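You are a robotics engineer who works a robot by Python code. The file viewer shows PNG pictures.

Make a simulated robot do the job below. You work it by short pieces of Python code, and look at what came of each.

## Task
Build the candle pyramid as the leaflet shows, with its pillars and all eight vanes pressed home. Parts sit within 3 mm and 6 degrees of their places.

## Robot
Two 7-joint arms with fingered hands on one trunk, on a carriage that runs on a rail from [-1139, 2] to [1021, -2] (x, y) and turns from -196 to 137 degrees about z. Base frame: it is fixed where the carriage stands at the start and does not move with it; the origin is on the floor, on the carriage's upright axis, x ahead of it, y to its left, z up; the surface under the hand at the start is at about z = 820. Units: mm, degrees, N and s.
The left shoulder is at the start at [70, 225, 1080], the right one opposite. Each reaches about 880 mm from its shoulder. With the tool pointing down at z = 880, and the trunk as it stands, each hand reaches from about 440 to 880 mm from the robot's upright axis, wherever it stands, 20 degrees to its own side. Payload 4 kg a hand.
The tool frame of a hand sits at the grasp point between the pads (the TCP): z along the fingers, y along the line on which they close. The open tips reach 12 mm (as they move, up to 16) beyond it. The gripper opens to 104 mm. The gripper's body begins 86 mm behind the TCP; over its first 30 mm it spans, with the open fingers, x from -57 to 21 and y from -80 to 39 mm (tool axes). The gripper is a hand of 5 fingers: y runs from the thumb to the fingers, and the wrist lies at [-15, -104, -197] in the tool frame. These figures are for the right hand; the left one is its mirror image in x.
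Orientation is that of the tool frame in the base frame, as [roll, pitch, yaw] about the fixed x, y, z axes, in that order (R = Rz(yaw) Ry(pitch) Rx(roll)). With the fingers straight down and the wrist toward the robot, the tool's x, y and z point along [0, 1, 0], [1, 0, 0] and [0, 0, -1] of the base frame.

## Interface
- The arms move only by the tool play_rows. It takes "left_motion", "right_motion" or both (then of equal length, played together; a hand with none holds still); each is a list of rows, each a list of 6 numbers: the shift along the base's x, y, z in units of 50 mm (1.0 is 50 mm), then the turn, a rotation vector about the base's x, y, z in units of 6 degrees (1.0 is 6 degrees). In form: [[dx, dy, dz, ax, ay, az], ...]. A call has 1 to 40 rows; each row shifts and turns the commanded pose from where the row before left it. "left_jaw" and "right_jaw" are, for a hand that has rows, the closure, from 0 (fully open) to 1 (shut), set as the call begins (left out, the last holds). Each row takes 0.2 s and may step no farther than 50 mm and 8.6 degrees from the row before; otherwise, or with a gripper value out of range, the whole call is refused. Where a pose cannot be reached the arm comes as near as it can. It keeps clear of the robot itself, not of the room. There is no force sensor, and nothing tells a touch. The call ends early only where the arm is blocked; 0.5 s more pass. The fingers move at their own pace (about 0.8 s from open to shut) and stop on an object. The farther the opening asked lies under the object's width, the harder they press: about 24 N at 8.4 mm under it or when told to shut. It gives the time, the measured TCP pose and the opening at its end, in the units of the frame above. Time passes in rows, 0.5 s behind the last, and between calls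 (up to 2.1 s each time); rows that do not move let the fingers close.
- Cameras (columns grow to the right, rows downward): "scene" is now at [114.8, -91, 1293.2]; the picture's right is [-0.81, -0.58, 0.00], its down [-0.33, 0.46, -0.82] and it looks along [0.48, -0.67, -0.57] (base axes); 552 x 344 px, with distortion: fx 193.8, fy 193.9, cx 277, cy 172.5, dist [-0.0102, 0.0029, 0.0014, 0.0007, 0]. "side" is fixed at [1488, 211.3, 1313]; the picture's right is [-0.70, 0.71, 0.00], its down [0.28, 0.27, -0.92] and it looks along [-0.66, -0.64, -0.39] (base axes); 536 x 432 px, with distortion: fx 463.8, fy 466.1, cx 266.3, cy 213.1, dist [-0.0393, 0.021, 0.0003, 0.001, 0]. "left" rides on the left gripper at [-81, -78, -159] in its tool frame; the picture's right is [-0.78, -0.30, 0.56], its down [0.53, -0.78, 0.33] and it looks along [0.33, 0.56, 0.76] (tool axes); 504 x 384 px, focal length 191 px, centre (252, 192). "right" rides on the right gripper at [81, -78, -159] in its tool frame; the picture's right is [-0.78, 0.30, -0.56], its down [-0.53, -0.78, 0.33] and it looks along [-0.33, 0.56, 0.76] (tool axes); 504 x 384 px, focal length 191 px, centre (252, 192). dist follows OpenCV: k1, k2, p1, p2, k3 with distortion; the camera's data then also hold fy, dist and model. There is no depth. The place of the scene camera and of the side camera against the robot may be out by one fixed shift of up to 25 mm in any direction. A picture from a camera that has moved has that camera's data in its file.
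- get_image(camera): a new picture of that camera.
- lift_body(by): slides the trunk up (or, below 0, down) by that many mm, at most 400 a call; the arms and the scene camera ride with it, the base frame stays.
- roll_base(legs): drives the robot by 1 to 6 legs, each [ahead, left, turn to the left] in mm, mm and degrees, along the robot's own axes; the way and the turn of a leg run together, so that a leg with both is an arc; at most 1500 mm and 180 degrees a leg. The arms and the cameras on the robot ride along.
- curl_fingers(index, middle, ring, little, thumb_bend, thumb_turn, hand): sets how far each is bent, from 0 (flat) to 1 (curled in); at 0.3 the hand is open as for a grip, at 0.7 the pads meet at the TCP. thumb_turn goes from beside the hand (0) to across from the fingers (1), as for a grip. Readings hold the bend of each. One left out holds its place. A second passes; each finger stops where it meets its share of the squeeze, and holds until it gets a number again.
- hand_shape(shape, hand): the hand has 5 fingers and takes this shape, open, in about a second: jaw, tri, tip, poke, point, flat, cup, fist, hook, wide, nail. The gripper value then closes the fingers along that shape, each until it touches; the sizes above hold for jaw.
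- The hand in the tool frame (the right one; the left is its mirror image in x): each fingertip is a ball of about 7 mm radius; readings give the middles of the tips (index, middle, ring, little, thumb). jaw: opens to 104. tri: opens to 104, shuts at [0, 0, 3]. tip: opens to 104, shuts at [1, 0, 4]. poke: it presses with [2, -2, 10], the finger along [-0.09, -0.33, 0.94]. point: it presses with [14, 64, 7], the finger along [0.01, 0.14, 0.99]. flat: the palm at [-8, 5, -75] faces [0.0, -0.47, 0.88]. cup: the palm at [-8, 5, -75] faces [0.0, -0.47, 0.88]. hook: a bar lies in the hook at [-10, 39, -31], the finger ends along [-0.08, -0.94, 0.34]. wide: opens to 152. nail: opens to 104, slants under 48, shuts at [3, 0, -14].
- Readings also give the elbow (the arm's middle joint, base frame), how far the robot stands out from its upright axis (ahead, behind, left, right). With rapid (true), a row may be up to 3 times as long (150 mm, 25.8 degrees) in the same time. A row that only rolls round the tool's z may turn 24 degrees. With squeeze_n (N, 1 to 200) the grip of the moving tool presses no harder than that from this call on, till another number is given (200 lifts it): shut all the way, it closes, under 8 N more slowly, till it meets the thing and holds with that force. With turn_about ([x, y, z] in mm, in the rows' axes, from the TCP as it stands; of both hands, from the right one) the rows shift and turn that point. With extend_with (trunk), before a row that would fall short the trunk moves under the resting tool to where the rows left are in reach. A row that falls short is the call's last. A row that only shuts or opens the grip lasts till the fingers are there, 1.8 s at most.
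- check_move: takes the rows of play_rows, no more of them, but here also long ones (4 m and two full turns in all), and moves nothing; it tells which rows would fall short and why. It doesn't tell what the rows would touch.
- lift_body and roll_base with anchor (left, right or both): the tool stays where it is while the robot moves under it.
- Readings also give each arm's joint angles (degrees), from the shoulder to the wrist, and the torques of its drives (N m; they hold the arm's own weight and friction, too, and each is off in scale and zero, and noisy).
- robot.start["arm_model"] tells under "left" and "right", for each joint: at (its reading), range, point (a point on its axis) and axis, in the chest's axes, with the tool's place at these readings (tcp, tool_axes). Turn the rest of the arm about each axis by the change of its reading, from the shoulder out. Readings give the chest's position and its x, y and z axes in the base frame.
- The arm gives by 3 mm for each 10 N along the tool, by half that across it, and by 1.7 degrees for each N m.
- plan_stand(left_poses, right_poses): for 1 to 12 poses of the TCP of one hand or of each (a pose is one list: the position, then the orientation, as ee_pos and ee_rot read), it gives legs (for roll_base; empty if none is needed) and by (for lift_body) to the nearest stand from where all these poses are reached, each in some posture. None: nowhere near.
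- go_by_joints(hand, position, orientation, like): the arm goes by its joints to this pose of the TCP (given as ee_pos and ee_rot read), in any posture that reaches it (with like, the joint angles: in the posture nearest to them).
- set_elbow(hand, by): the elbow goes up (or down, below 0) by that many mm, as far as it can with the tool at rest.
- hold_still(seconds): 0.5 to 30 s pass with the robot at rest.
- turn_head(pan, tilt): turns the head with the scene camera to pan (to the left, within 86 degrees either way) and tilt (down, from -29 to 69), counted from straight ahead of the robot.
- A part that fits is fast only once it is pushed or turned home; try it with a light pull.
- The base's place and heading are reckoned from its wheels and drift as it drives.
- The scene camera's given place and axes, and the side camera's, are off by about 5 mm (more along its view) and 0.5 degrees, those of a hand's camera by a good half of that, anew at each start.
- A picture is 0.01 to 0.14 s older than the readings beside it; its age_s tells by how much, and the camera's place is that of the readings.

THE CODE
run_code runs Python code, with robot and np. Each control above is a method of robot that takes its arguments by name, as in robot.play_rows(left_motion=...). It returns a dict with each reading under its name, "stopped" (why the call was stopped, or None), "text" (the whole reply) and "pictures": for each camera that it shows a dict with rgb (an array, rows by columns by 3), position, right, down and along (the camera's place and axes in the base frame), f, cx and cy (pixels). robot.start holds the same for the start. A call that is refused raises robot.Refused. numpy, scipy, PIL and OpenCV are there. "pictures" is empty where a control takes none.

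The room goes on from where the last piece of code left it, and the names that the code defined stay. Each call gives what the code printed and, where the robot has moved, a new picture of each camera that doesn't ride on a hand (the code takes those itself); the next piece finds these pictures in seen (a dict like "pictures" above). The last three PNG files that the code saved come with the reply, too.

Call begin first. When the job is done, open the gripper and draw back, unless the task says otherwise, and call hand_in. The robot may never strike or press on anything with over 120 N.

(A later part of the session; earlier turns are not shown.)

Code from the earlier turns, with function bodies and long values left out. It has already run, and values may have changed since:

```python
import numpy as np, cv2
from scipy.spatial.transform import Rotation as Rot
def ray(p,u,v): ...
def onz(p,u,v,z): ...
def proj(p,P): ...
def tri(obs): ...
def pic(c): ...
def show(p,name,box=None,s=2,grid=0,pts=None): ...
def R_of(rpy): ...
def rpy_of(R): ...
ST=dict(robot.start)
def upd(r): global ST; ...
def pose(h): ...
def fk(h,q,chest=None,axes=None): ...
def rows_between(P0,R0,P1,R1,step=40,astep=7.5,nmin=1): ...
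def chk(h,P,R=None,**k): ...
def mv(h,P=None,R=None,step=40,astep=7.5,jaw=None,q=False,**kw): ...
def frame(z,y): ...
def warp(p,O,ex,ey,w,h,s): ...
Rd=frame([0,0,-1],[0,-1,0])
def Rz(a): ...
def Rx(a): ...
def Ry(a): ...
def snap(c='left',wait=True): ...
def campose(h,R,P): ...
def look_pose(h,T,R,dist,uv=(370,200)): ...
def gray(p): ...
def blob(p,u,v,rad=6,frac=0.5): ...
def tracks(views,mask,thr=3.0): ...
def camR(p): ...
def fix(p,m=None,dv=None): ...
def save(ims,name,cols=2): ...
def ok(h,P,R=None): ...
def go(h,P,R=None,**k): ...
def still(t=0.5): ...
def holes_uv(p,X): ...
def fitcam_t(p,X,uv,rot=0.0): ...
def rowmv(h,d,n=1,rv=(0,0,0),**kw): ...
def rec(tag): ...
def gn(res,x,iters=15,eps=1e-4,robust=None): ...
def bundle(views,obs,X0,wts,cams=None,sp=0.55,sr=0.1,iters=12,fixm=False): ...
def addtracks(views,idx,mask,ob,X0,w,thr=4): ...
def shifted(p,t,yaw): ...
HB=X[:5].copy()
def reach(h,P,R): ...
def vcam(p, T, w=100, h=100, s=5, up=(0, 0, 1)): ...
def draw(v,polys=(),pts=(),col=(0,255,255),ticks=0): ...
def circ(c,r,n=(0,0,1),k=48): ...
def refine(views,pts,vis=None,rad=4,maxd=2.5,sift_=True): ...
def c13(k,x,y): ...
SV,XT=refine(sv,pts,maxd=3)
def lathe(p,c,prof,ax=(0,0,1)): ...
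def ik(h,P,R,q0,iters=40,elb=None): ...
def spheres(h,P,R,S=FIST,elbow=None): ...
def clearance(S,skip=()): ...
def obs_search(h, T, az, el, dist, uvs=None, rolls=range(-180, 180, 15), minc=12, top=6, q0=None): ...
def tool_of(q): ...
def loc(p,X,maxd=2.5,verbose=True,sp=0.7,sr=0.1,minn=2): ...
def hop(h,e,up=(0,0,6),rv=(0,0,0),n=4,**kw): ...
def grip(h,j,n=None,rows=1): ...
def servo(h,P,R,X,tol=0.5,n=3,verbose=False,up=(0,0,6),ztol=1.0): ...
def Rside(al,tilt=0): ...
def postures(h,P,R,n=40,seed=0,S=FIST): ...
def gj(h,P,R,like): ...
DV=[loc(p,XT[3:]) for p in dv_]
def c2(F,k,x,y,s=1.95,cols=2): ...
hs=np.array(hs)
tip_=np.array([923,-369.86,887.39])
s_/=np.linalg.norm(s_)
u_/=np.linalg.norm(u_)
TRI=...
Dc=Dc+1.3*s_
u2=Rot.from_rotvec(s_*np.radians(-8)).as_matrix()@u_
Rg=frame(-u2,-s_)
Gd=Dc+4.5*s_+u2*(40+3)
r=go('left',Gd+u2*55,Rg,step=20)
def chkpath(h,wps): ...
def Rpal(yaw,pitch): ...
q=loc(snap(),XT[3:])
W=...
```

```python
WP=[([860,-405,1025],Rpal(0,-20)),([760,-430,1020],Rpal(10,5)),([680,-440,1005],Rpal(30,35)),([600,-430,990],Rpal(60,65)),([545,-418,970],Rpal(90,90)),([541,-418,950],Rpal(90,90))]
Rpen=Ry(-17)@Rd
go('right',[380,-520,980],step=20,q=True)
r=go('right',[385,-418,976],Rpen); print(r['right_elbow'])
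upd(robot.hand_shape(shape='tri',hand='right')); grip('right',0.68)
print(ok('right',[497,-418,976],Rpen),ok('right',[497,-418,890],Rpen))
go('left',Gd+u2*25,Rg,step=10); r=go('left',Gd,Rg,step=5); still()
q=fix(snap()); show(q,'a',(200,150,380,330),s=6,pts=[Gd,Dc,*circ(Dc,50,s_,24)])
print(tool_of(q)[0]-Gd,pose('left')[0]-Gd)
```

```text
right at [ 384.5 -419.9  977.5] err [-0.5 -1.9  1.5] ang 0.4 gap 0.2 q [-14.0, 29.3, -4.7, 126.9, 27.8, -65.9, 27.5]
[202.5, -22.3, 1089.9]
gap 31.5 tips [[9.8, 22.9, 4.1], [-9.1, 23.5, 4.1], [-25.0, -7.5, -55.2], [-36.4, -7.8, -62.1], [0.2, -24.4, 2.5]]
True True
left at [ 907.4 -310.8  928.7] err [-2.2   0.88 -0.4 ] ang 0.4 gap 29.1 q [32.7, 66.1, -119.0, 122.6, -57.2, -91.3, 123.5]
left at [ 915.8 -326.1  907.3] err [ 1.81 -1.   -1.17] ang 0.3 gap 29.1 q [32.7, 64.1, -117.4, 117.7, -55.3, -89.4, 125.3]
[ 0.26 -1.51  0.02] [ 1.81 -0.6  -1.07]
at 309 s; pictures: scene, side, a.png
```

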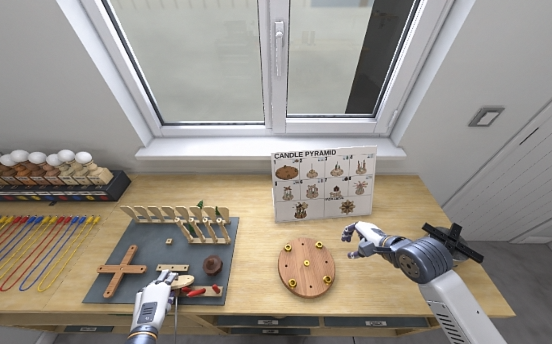

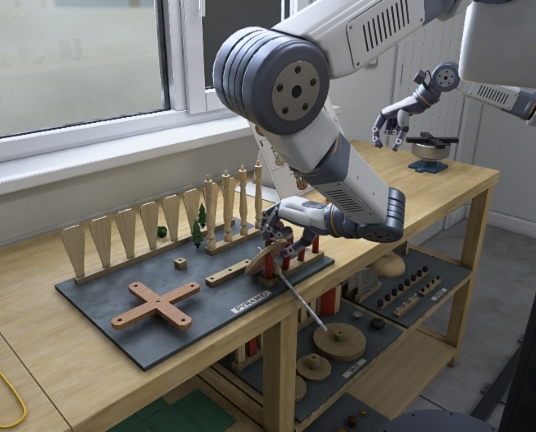

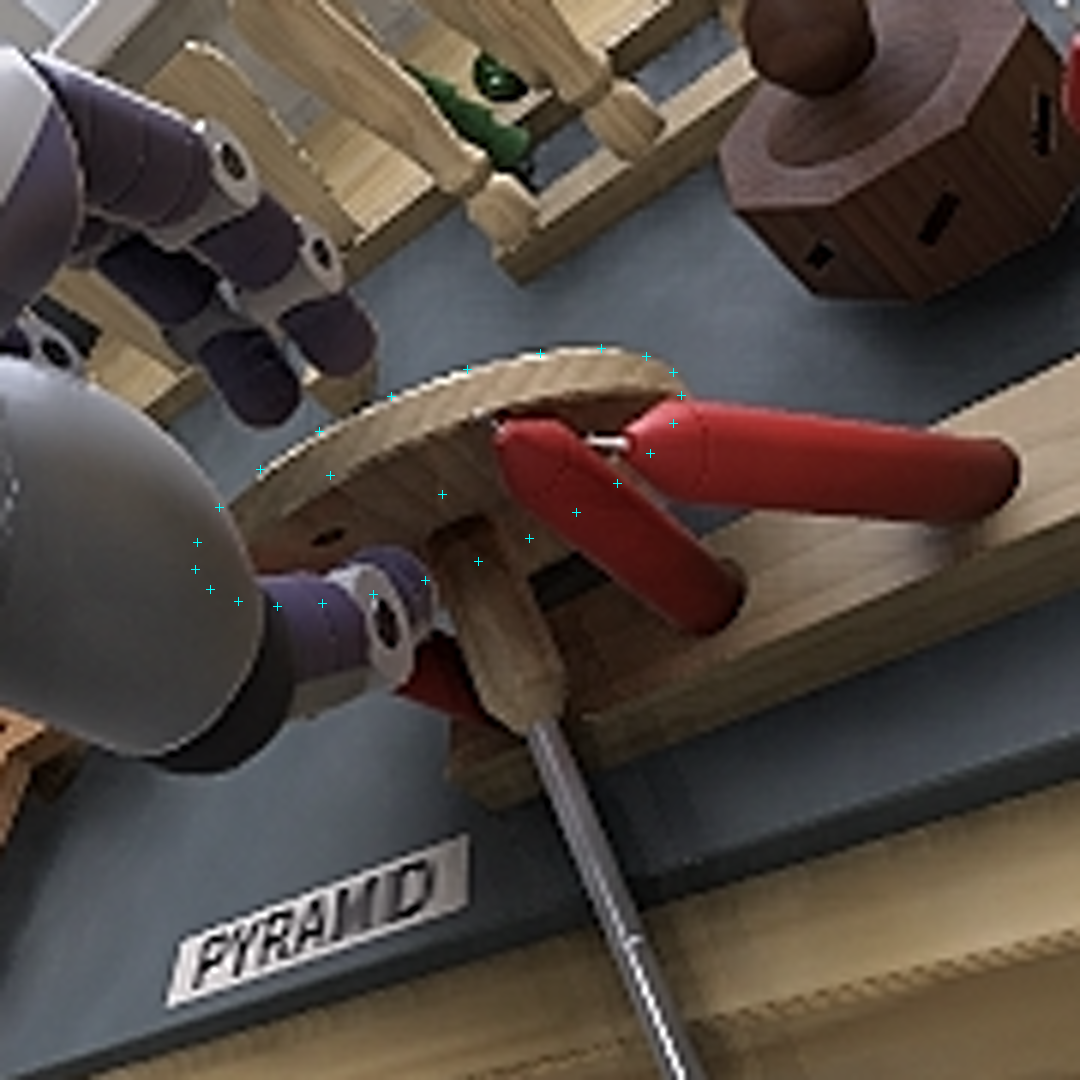

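```python
rowmv('left',-u2*2,n=2)
grip('left',1.0,20); still(); a0=snap(); print(ST['left_fingertips'])
rowmv('left',(0,-4,20),n=6); a1=snap(); print(ST['left_fingertips'])
still(4); a2=snap(); print(ST['left_fingertips'])
still(4); a3=snap(); print(ST['left_fingertips'])
save([show(x,None,(200,160,380,384),s=4,grid=20) for x in (a0,a1,a2,a3)],'a')
def flow(a,b,pts):
    g0=cv2.cvtColor(a['rgb'],cv2.COLOR_RGB2GRAY);g1=cv2.cvtColor(b['rgb'],cv2.COLOR_RGB2GRAY)
    p1,st,er=cv2.calcOpticalFlowPyrLK(g0,g1,np.array(pts,np.float32).reshape(-1,1,2),None,winSize=(13,13),maxLevel=2)
    return p1.reshape(-1,2)-np.array(pts)
for x,y in((a0,a1),(a1,a2),(a2,a3)): print(flow(x,y,[(289,269),(278,238),(303,209),(305,310)]).ravel())
```

```text
gap 2.9 tips [[-6.9, 8.1, 4.1], [10.4, 8.5, 4.3], [25.2, -6.9, -61.2], [35.7, -8.4, -67.3], [0.4, -10.0, 3.6]]
[[-6.9, 8.1, 4.1], [10.4, 8.5, 4.3], [24.8, -5.9, -64.5], [37.0, -5.6, -69.1], [0.4, -10.0, 3.6]]
[[-6.9, 8.1, 4.1], [10.4, 8.5, 4.3], [24.4, -5.7, -65.3], [36.7, -6.4, -70.8], [0.4, -10.0, 3.6]]
[[-6.9, 8.1, 4.1], [10.4, 8.5, 4.3], [24.4, -5.7, -65.3], [36.7, -6.4, -70.8], [0.4, -10.0, 3.6]]
[[-6.9, 8.1, 4.1], [10.1, 9.1, 3.7], [24.5, -4.1, -65.1], [36.7, -6.4, -70.8], [0.9, -9.5, 3.0]]
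[ 0.4   1.44 23.94  8.76  1.53  0.93  2.09  7.56]
[-0.09 -0.    0.06 -0.03 -0.27 -0.03 -0.01  0.1 ]
[-0.89  0.55 -0.13  0.59  0.39  0.95 -1.95  1.15]
at 321 s; pictures: scene, side, a.png
```

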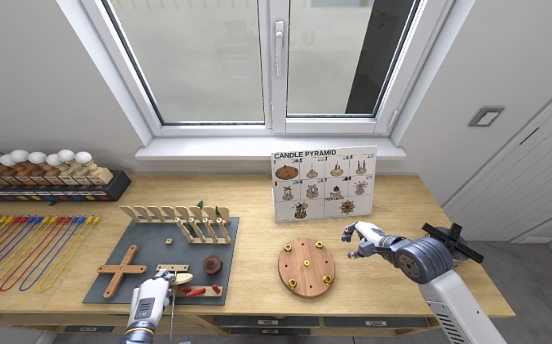

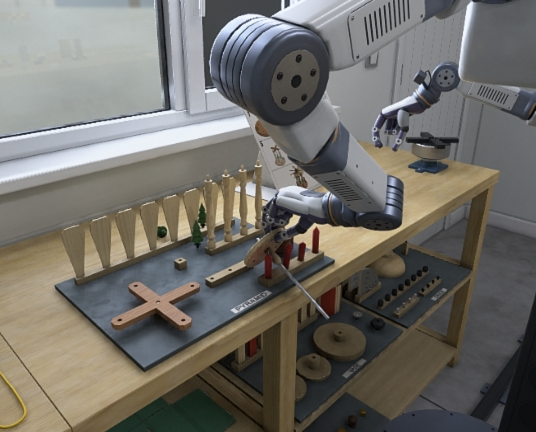

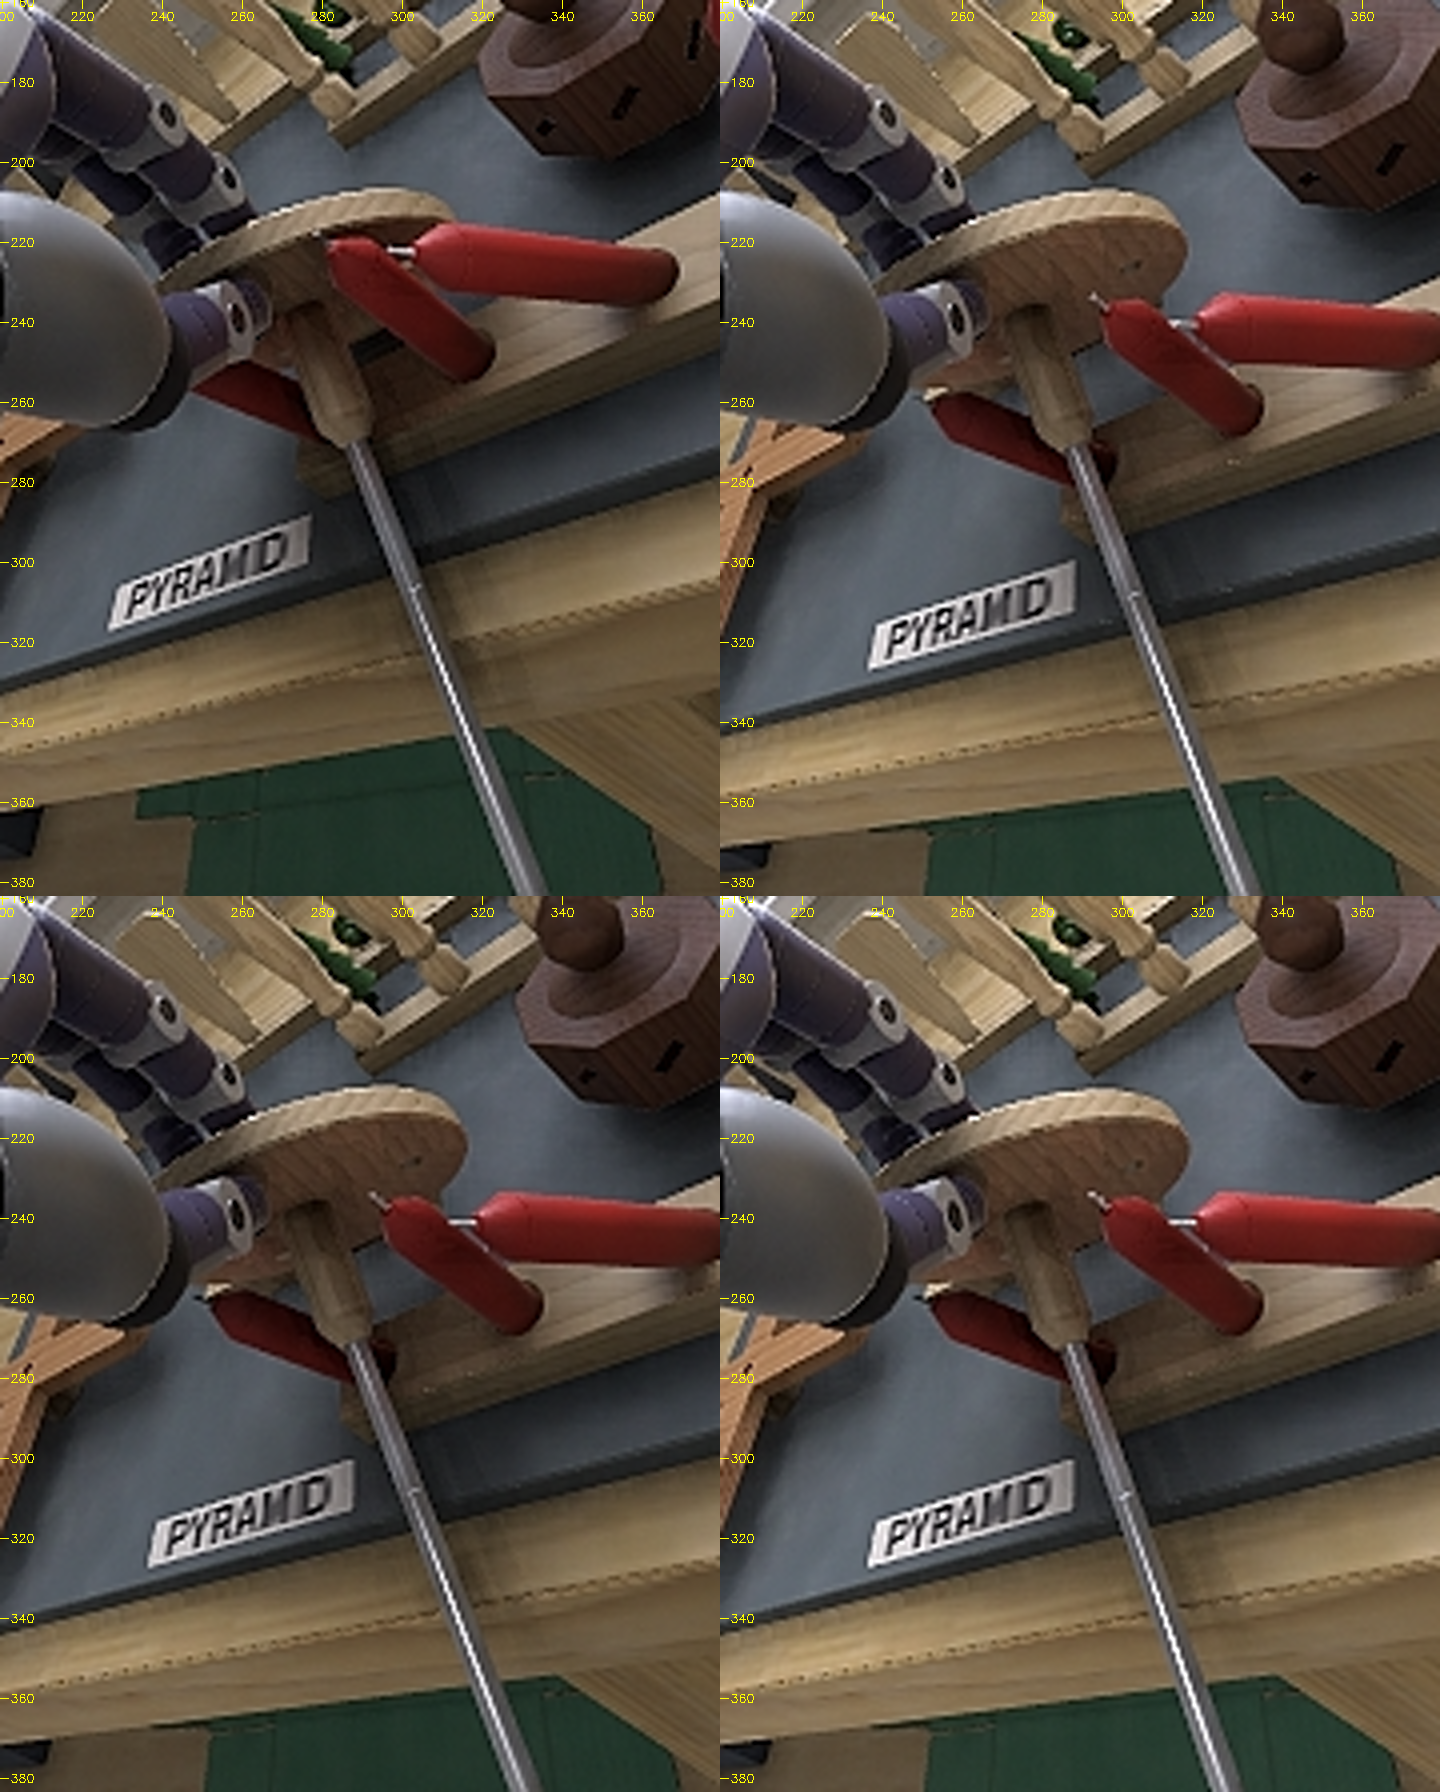

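```python
def path(h,wps,step=20,astep=4,check=True,**kw):
    P0,R0=pose(h); rows=[]
    if check:
        t=chkpath(h,wps)
        if not t.startswith('every row is in reach'): print(t[:400]); raise RuntimeError('unreachable')
    for P,R in wps: rows+=rows_between(P0,R0,P,R,step=step,astep=astep); P0,R0=np.array(P,float),R
    while rows:
        r=upd(robot.play_rows(**{h+'_motion':rows[:40]},**kw)); rows=rows[40:]
        if r.get('stopped'): raise RuntimeError('stopped')
    print(h,'at',pose(h)[0],'err',pose(h)[0]-P0,'q',r[h+'_joint angles'],'elbow',r[h+'_elbow'],'tips',[r[h+'_fingertips'][i] for i in (0,1,4)])
    return r
path('left',[(Gd+[0,-25,110],Rg)],step=10); b0=snap()
path('left',WP[:2]); b1=snap()
path('left',WP[2:]); still(); b2=snap(); c2_=snap('right')
save([show(x,None,(200,160,380,384),s=3,grid=20) for x in (b0,b1,b2)]+[show(c2_,None,(60,60,330,300),s=3,grid=20)],'a',2)
```

```text
left at [ 913.6 -350.6 1019.8] err [-0.39 -0.5   1.33] q [40.7, 77.9, -114.0, 137.1, -51.3, -83.9, 114.1] elbow [1145.6, -120.3, 1308.1] tips [[-6.9, 8.1, 4.1], [10.1, 9.1, 3.7], [0.4, -9.8, 2.8]]
left at [ 762.5 -430.8 1019.5] err [ 2.5 -0.8 -0.5] q [66.0, 50.2, -96.3, 129.0, 30.2, -83.3, 96.2] elbow [1072.0, -278.8, 1286.8] tips [[-10.6, 6.5, 4.0], [10.4, 9.0, 3.9], [0.8, -10.5, 2.4]]
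left at [ 538.9 -417.9  947.7] err [-2.1  0.1 -2.3] q [30.8, 33.2, -69.5, 95.5, 83.2, -39.0, 123.7] elbow [991.1, -225.4, 1132.3] tips [[-6.4, 8.0, 3.7], [10.1, 7.1, 3.6], [0.8, -10.5, 2.4]]
at 335 s; pictures: scene, side, a.png
```

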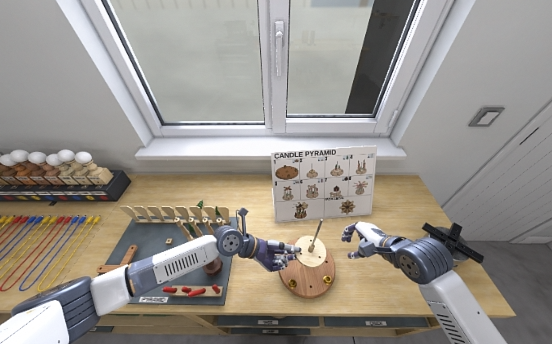

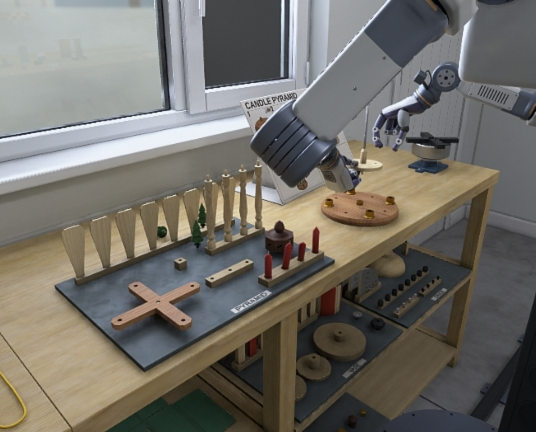

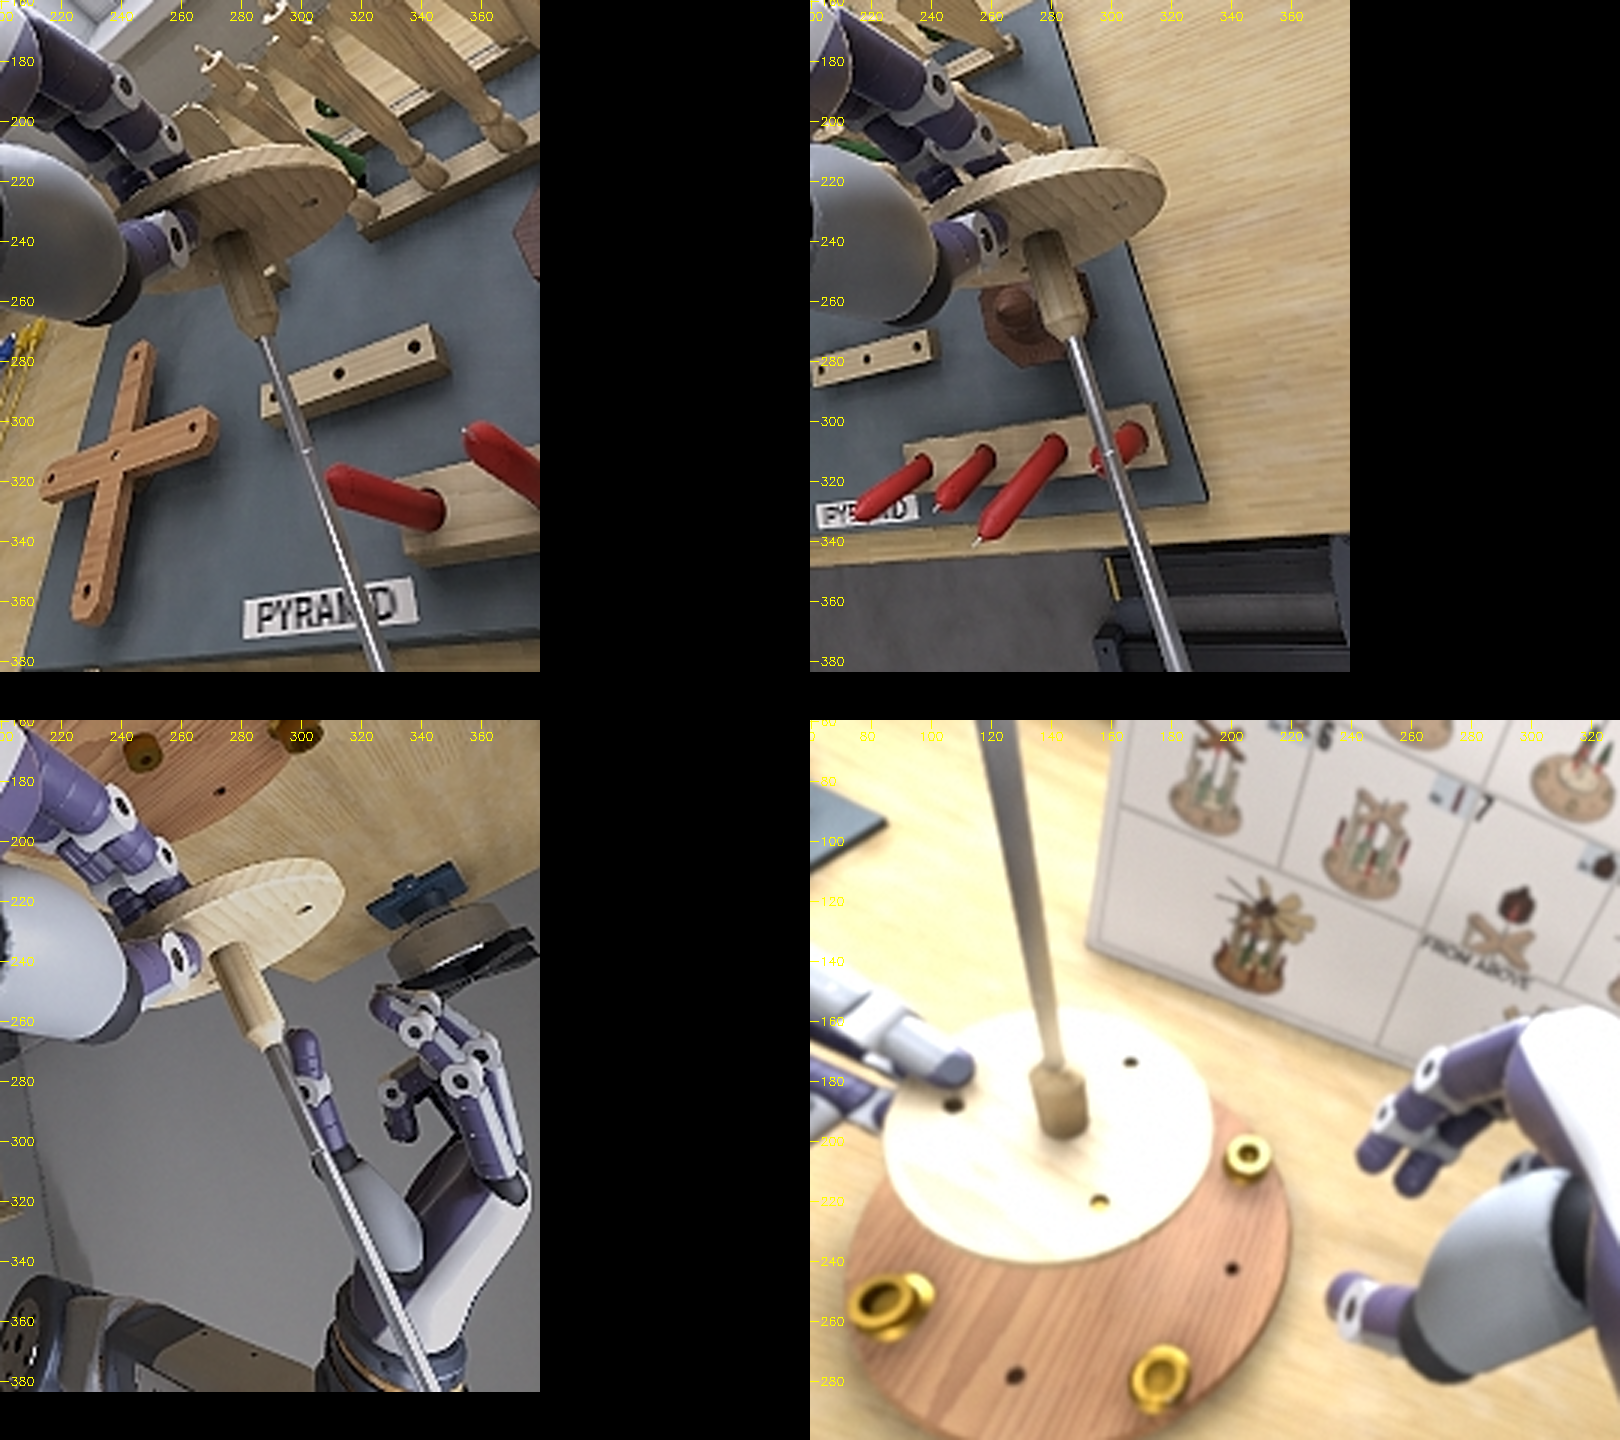

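```python
from scipy.ndimage import map_coordinates, gaussian_filter1d
def edge_search(p,uv,nrm,rng=3.0,pol=None):
    img=p.setdefault('_f',p['rgb'].astype(np.float32)); t=np.arange(-rng-1,rng+1.01,0.25)
    tan=np.c_[-nrm[:,1],nrm[:,0]]; prof=0
    for o in(-0.8,0,0.8):
        U=uv[:,None,:]+nrm[:,None,:]*t[None,:,None]+tan[:,None,:]*o
        prof=prof+np.stack([map_coordinates(img[...,c],[U[...,1],U[...,0]],order=1,mode='nearest') for c in range(3)],-1)/3
    g=gaussian_filter1d(prof,2,axis=1,order=1)*4
    G=np.linalg.norm(g,axis=2) if pol is None else np.clip(g@np.array(pol,float)/np.linalg.norm(pol),0,None)
    Gw=G*np.exp(-0.5*(t/(rng*1.0))**2); Gw[:,:4]=0;Gw[:,-4:]=0
    k=np.clip(Gw.argmax(1),1,len(t)-2); i=np.arange(len(k)); a,b,c=G[i,k-1],G[i,k],G[i,k+1]
    off=t[k]+0.25*np.clip(0.5*(a-c)/(a-2*b+c-1e-9),-1,1)
    return off,b
def fit_edges(model,x0,views,prior=None,rngs=(4,3,2,1.5),ming=6,pol=None,verbose=True):
    # model(x,view) -> (P Nx3, Pout Nx3 a point just outside)
    x=np.array(x0,float); pr=np.array(prior,float) if prior is not None else np.full(len(x),1e3)
    for rg in rngs:
        D=[]
        for p in views:
            P,Po,Pt=model(x,p); uv=proj(p,P); tn=proj(p,Pt)-uv; n=np.c_[-tn[:,1],tn[:,0]]; n/=np.linalg.norm(n,axis=1)[:,None]+1e-12
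            n*=np.sign(((proj(p,Po)-uv)*n).sum(1))[:,None]
            off,g=edge_search(p,uv,n,rg,pol); H,W=p['rgb'].shape[:2]
            good=(g>ming)&(uv[:,0]>3)&(uv[:,0]<W-4)&(uv[:,1]>3)&(uv[:,1]<H-4)
            D.append((uv+n*off[:,None],n,good))
        def res(y): return np.r_[np.concatenate([(((proj(p,model(y,p)[0])-d[0])*d[1]).sum(1)*d[2])/0.3 for p,d in zip(views,D)]),(y-x0)/pr]
        x,r,sd=gn(res,x,iters=6,robust=1.5)
    if verbose:
        k=0;o=[]
        for d in D: rr=np.abs(r[k:k+len(d[2])][d[2]])*0.3; k+=len(d[2]); o.append('%d/%d med %.2f'%(d[2].sum(),len(d[2]),np.median(rr) if len(rr) else -1))
        print('fit',x,'sd',sd,o)
    return x
def axis_of(x): a=np.array([np.tan(np.radians(x[3])),np.tan(np.radians(x[4])),1.]); return a/np.linalg.norm(a)
def sil(c,a,prof,p,dr=0):
    prof=np.array(prof,float); C=c+prof[:,:1]*a; s=np.cross(a,C-p['position']); s/=np.linalg.norm(s,axis=1)[:,None]; r=prof[:,1:2]+dr
    P=np.r_[C+s*r,C-s*r]; return P,np.r_[C+s*(r+1),C-s*(r+1)],P+a
def ring(c,a,r,p,t0=0,t1=360,n=24):
    # angles counted from the side that faces the camera
    f=p['position']-c; f=f-a*(f@a); f/=np.linalg.norm(f); g=np.cross(a,f); t=np.radians(np.linspace(t0,t1,n))[:,None]
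    d=f*np.cos(t)+g*np.sin(t); P=c+r*d; return P,P+d,P+np.cross(a,d)
def cat(*L): return tuple(np.concatenate(z) for z in zip(*L))
def overlay(p,P,T,w,h,s=5,**k): 
    v=vcam(p,T,w,h,s,**k); im=v['rgb'].copy()
    for u,w_ in proj(v,P):
        if abs(u)<4000 and abs(w_)<4000: cv2.circle(im,(int(u*16),int(w_*16)),20,(0,255,255),-1,cv2.LINE_AA,4)
    return im
qL=fix(b2); qR=loc(c2_,HB[:3],minn=1)
c0,e=tri([(qL,276.5,239),(qR,144,193.5)]); print(c0,e)
def ttmodel(x,p):
    a=axis_of(x); c=x[:3]
    L=[sil(c,a,[(z,7) for z in range(6,28,4)]+[(z,3) for z in range(45,130,6)],p)]
    if p['cam']=='right': L.append(ring(c,a,50,p,-60,60,16))
    return cat(*L)
x=fit_edges(ttmodel,np.r_[c0,0,0],[qL,qR],rngs=(8,6,4,3,2))
save([overlay(p,ttmodel(x,p)[0],x[:3]+[0,0,50],140,200,5) for p in (qL,qR)],'a')
```

```text
loc n 2 dv [ 0.73 -0.09 -0.19 -0.01 -0.07  0.01] res [0.05 0.02]
[ 496.12 -418.81  954.71] [0.8, 0.8]
fit [ 496.69 -419.87  949.18    1.94   -2.99] sd [0.25 0.18 0.89 0.2  0.15] ['41/42 med 0.55', '44/58 med 0.44']
at 335 s; pictures: a.png
```

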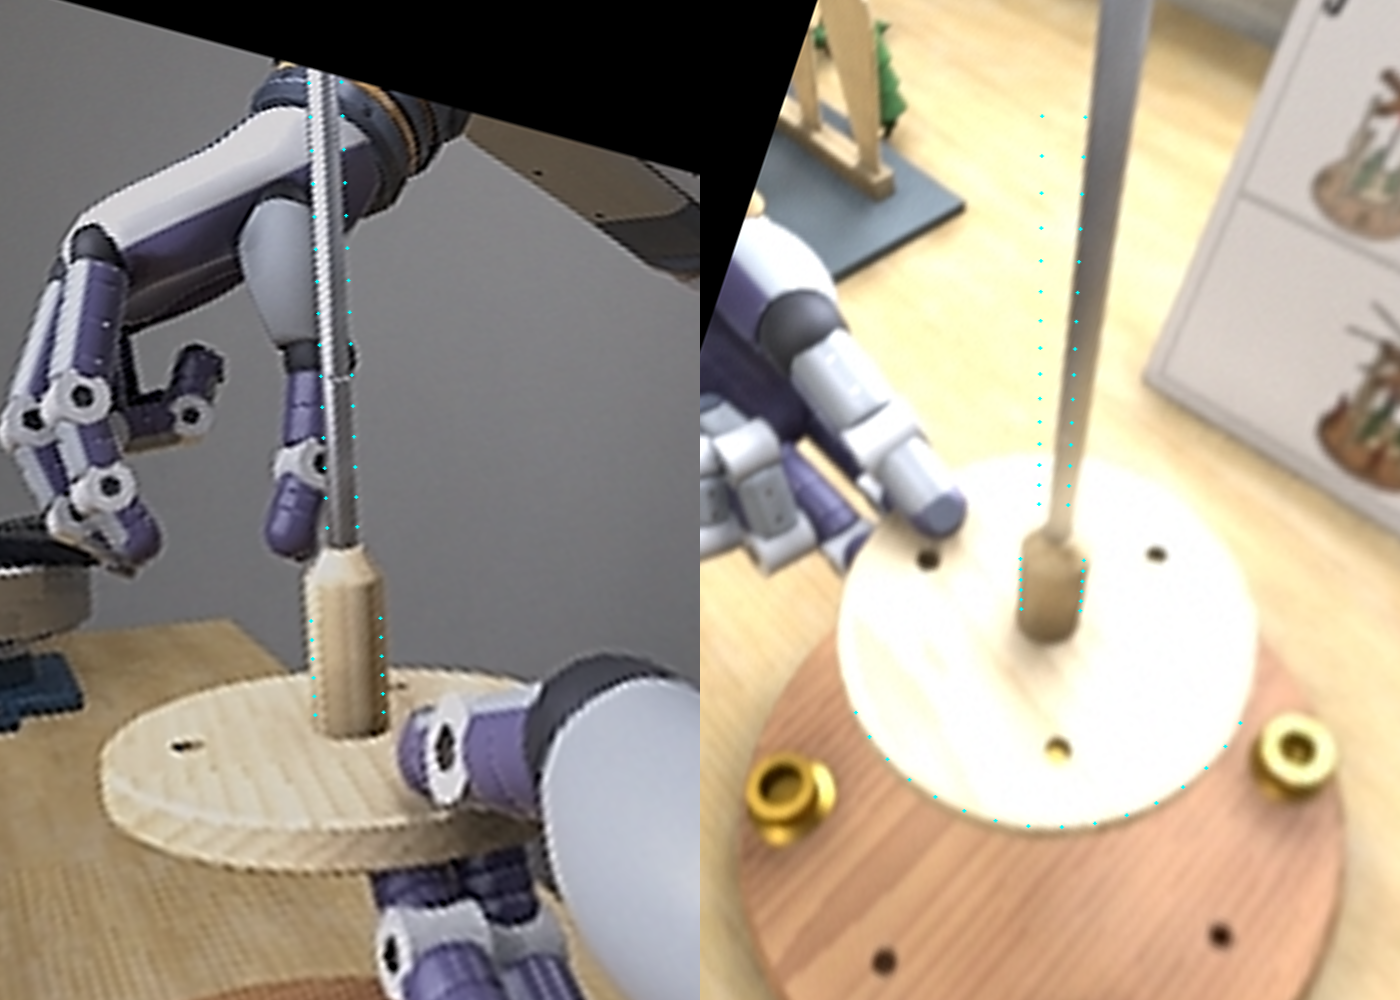

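```python
def line_from(obs,z):
    N=[];D=[]
    for p,a,b in obs:
        o,d1=ray(p,*a);_,d2=ray(p,*b); n=np.cross(d1,d2);n/=np.linalg.norm(n);N.append(n);D.append(n@o)
    N=np.array(N);D=np.array(D); f=lambda z: np.r_[np.linalg.lstsq(N[:,:2],D-N[:,2]*z,rcond=None)[0],z]
    A,B=f(z),f(z+100); return np.r_[A,np.degrees(np.arctan((B-A)[:2]/100))]
vL=vcam(qL,x[:3]+[0,0,50],140,200,5); vR=vcam(qR,x[:3]+[0,0,50],140,200,5)
x0=line_from([(vL,(351,720),(326,100)),(vR,(350,600),(422,50))],954); print(x0)
def ttmodel(x,p):
    a=axis_of(x); c=x[:3]
    L=[sil(c,a,[(z,7.6) for z in range(5,27,3)]+[(z,3) for z in range(45,130,6)],p)]
    if p['cam']=='right': L.append(ring(c,a,50,p,-70,70,16))
    else: L.append(ring(c-a*9,a,50,p,-90,90,24))
    return cat(*L)
x=fit_edges(ttmodel,x0,[qL,qR],rngs=(2,2,1.5))
save([overlay(p,ttmodel(x,p)[0],x[:3]+[0,0,50],140,200,5) for p in (qL,qR)],'a')
```

```text
[ 497.22 -419.86  954.     -4.34   -0.75]
fit [ 497.38 -419.92  952.23   -3.99   -1.08] sd [0.09 0.07 0.11 0.1  0.08] ['63/70 med 0.27', '62/62 med 0.29']
at 335 s; pictures: a.png
```

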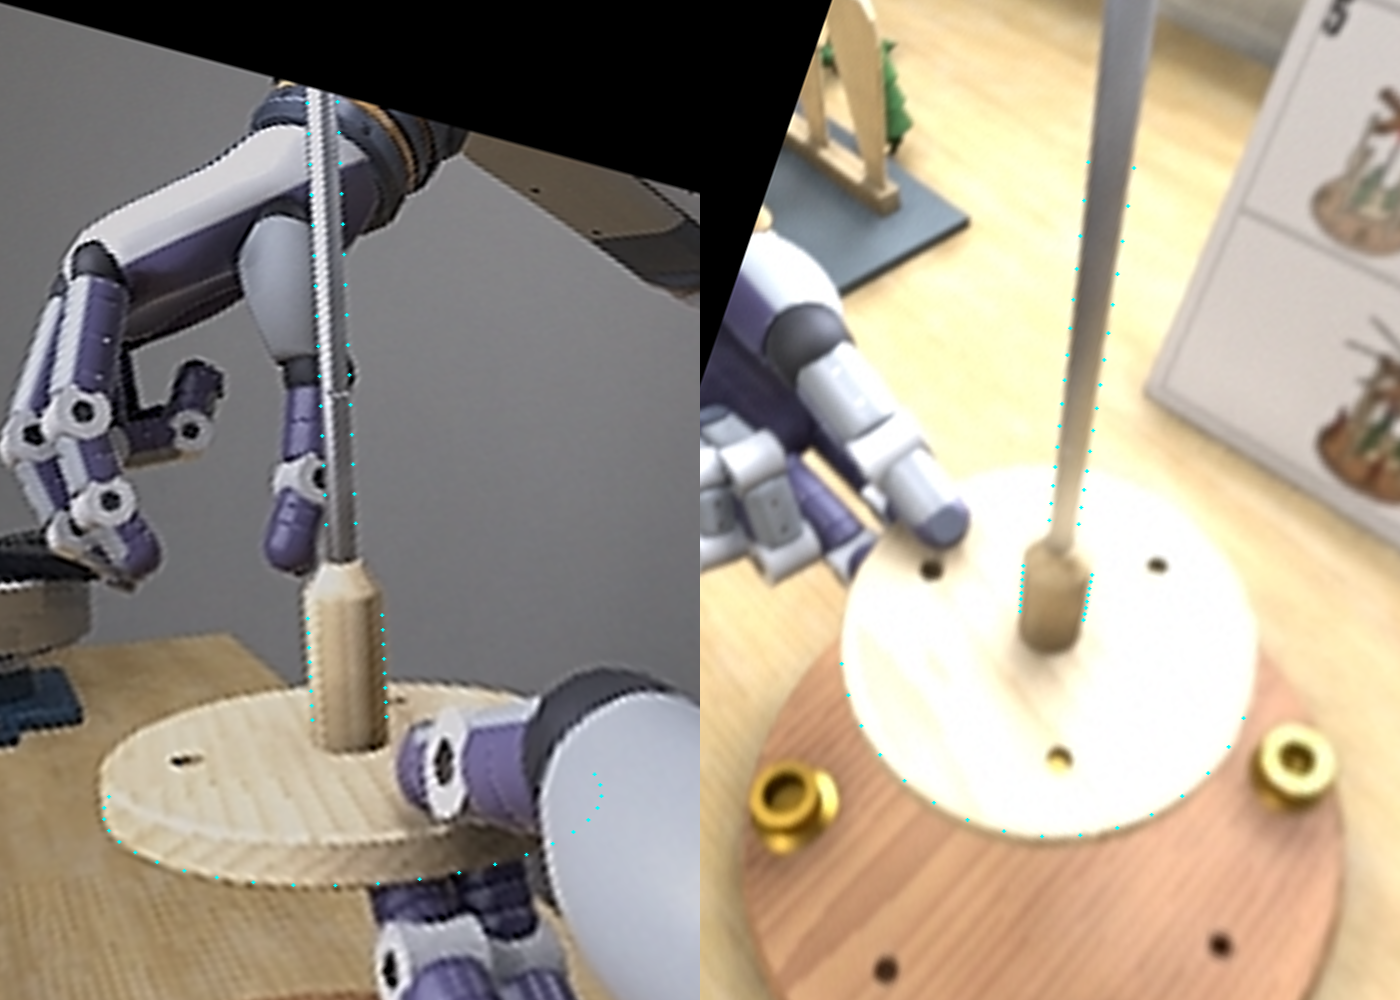

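```python
def Ralign(a,b=(0,0,1)):
    a=np.array(a,float);b=np.array(b,float);v=np.cross(b,a); n=np.linalg.norm(v)
    return np.eye(3) if n<1e-9 else Rot.from_rotvec(v/n*np.arctan2(n,a@b)).as_matrix()
aT=axis_of(x); Rp2=Ralign(aT)@Ry(-18)@Rd
Gp=x[:3]+aT*19-Rp2[:,2]*3.3-Rp2[:,1]*1.0; print(Gp)
print(chkpath('right',[(Gp-[40,0,0],Rp2),(Gp,Rp2)])[:300])
path('right',[(Gp-[40,0,0],Rp2),(Gp-[12,0,0],Rp2)],step=12); still()
qL=fix(snap()); qR=loc(snap('right'),HB[:3],minn=1); print(ST['left_fingertips'])
save([overlay(p,ttmodel(x,p)[0],x[:3]+[0,0,50],140,200,5) for p in (qL,qR)],'a')
```

```text
[ 494.82 -419.33  974.25]
every row is in reach
right fingertips at the last pose, as now bent (base frame): [[505.0, -443.0, 973.0], [489.0, -443.0, 966.0], [452.0, -413.0, 1016.0], [439.0, -412.0, 1018.0], [497.0, -395.0, 972.0]]
right at [ 485.1 -420.   973.2] err [ 2.28 -0.67 -1.05] q [-9.4, 17.9, -16.0, 126.1, 16.7, -69.8, 32.9] elbow [273.1, -39.9, 1058.3] tips [[8.7, 23.7, 4.5], [-8.8, 24.0, 4.1], [0.2, -24.4, 2.5]]
loc n 1 dv [-0.17  0.66  0.    0.07  0.02 -0.  ] res [0.02]
[[-10.2, 7.2, 4.6], [10.0, 8.7, 3.9], [24.5, -4.1, -65.1], [36.7, -6.4, -70.8], [1.9, -10.2, 3.2]]
at 337 s; pictures: scene, side, a.png
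```

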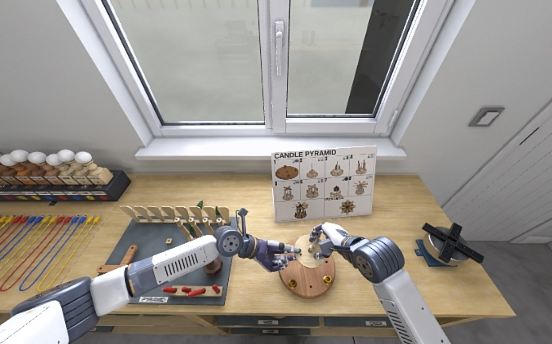

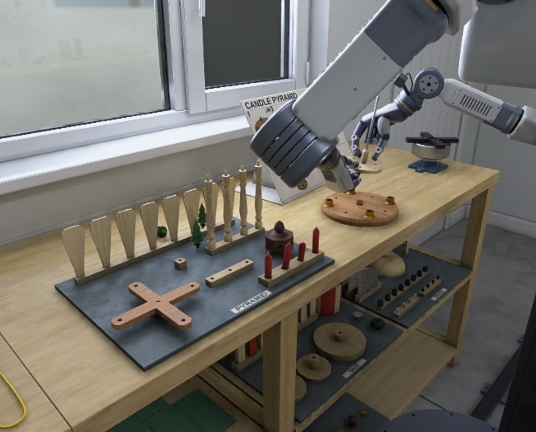

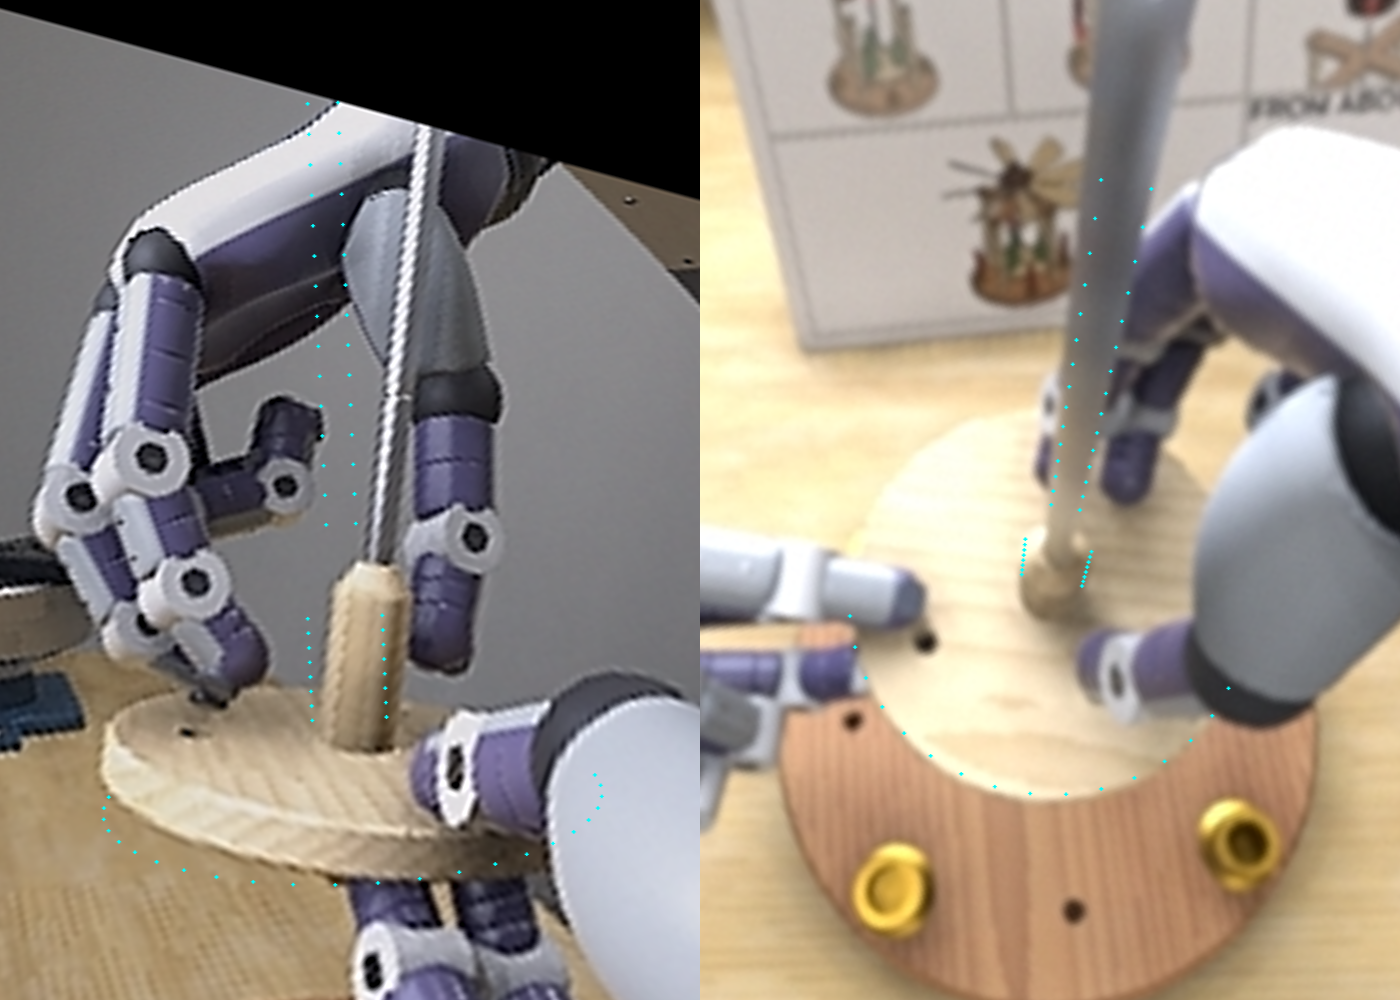

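```python
vL=vcam(qL,x[:3]+[0,0,50],140,200,5); vR=vcam(qR,x[:3]+[0,0,50],140,200,5)
x0=line_from([(vL,(360,720),(428,150)),(vR,(352,590),(432,100))],952); print(x0)
x=fit_edges(ttmodel,x0,[qL,qR],rngs=(2,2,1.5))
qL2=fix(snap()); qR2=loc(snap('right'),HB[:3],minn=1)
save([overlay(p,ttmodel(x,p)[0],x[:3]+[0,0,50],140,200,4.5) for p in (qL,qR,qL2,qR2)],'a')
```

```text
[ 497.09 -418.17  952.     -1.67    7.89]
fit [ 497.44 -419.09  952.47   -1.72    8.61] sd [0.08 0.07 0.09 0.05 0.06] ['63/70 med 0.23', '56/62 med 0.32']
loc n 1 dv [-0.17  0.67  0.    0.07  0.02 -0.  ] res [0.02]
at 337 s; pictures: a.png
```

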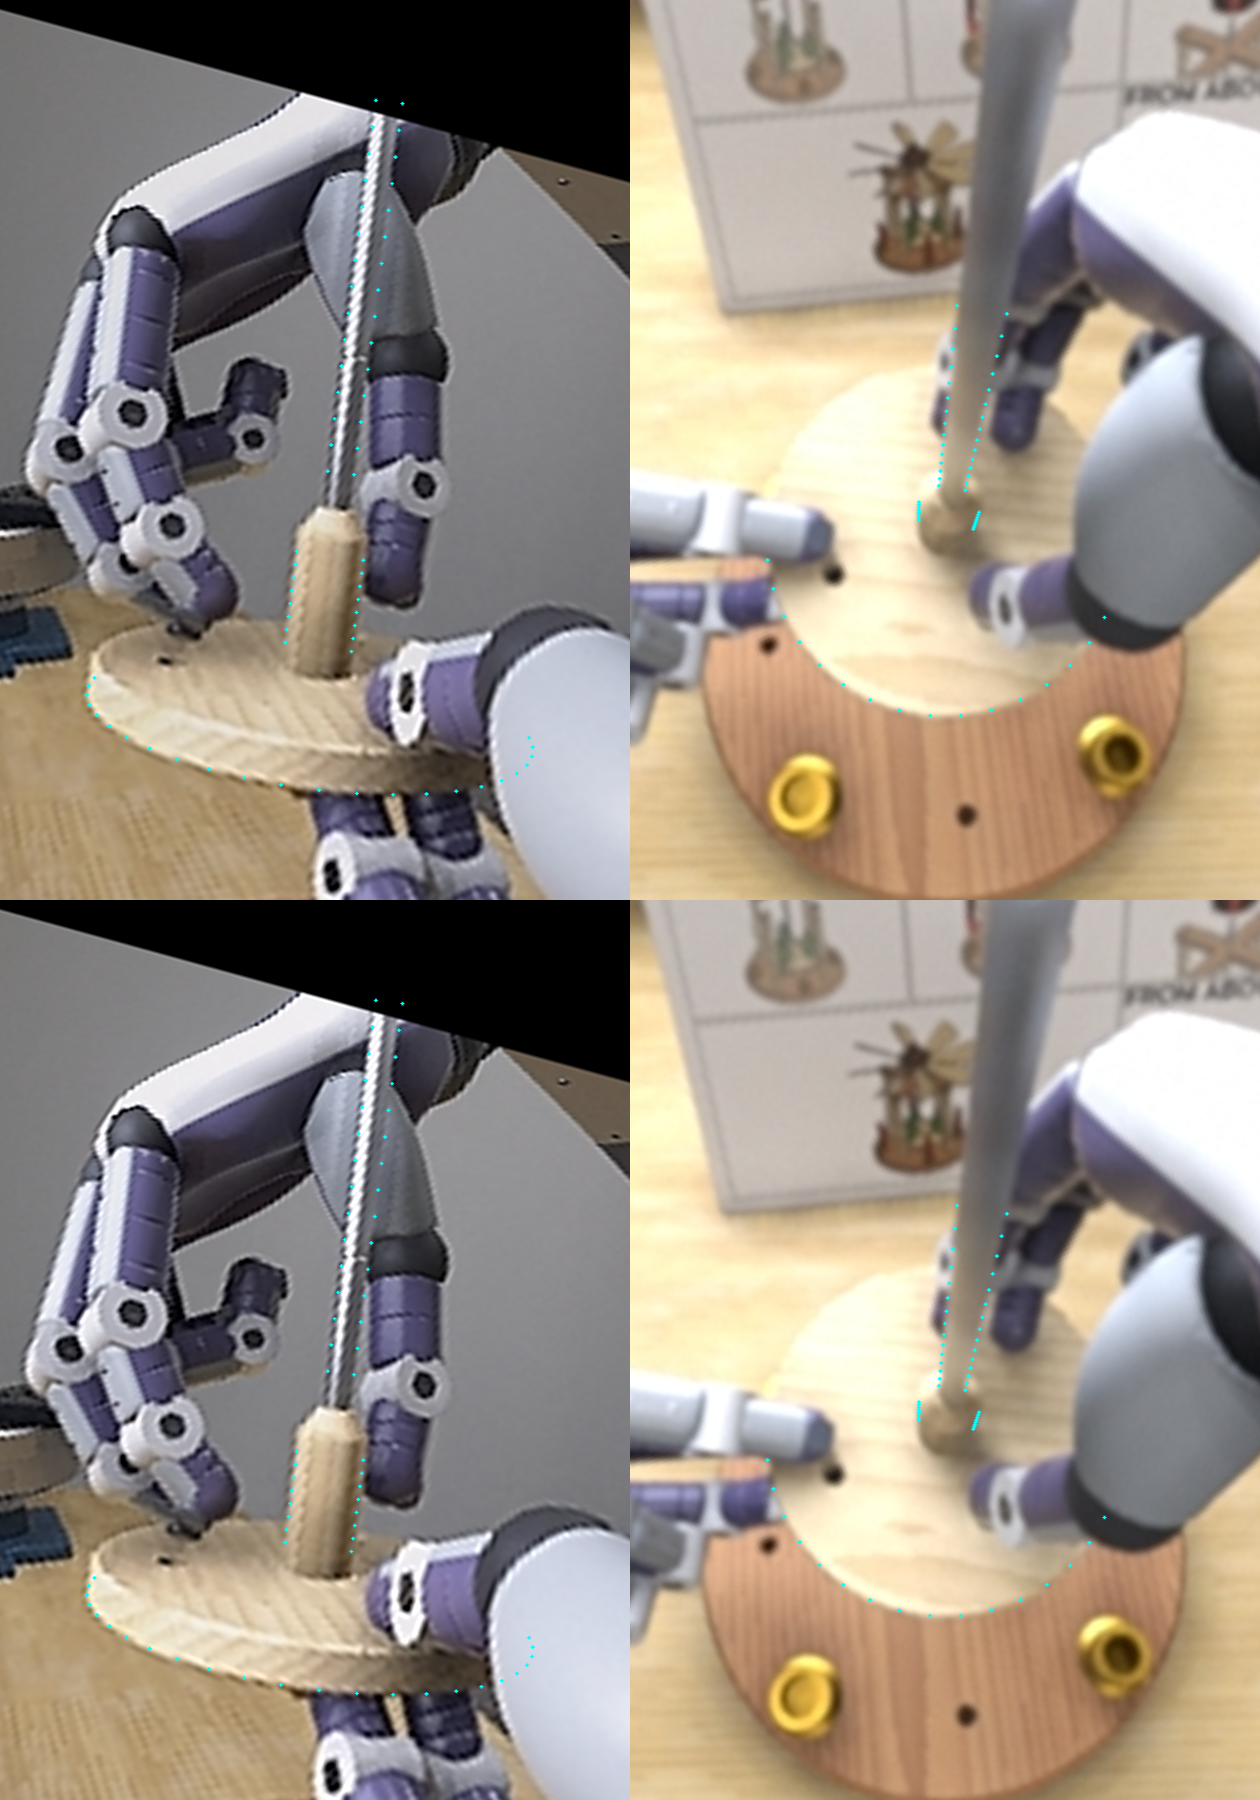

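```python
aT=axis_of(x); Rp2=Ralign(aT)@Ry(-18)@Rd
Gp=x[:3]+aT*20-Rp2[:,2]*3.3-Rp2[:,1]*1.0; print(Gp)
path('right',[(Gp-[5,0,0],Rp2),(Gp,Rp2)],step=4); 
qL=fix(snap()); qR=loc(snap('right'),HB[:3],minn=1); print(ST['left_fingertips'])
x1=fit_edges(ttmodel,x,[qL,qR],rngs=(3,2,1.5))
P,R=tool_of(qR); print('boss in right tool',R.T@(x1[:3]+axis_of(x1)*20-P),R.T@axis_of(x1))
save([overlay(p,ttmodel(x1,p)[0],x[:3]+[0,0,50],140,200,5) for p in (qL,qR)],'a')
```

```text
[ 495.73 -414.64  975.15]
right at [ 494.7 -413.8  975.5] err [-1.03  0.84  0.35] q [-15.7, 16.1, -18.5, 128.6, 5.3, -59.2, 32.1] elbow [281.6, -2.1, 1059.8] tips [[8.7, 23.7, 4.5], [-8.8, 24.0, 4.1], [0.2, -24.4, 2.5]]
loc n 1 dv [ 0.09  0.27 -0.04  0.03 -0.01 -0.  ] res [0.01]
[[-10.5, 8.1, 4.1], [10.4, 7.6, 3.2], [24.5, -4.1, -65.1], [36.7, -6.4, -70.8], [0.1, -9.5, 3.2]]
fit [ 496.31 -421.83  950.97   -0.82    9.79] sd [0.08 0.1  0.14 0.06 0.09] ['52/70 med 0.81', '61/62 med 0.22']
boss in right tool [-0.14  3.77  7.69] [ 0.32 -0.02 -0.95]
at 339 s; pictures: scene, side, a.png
```

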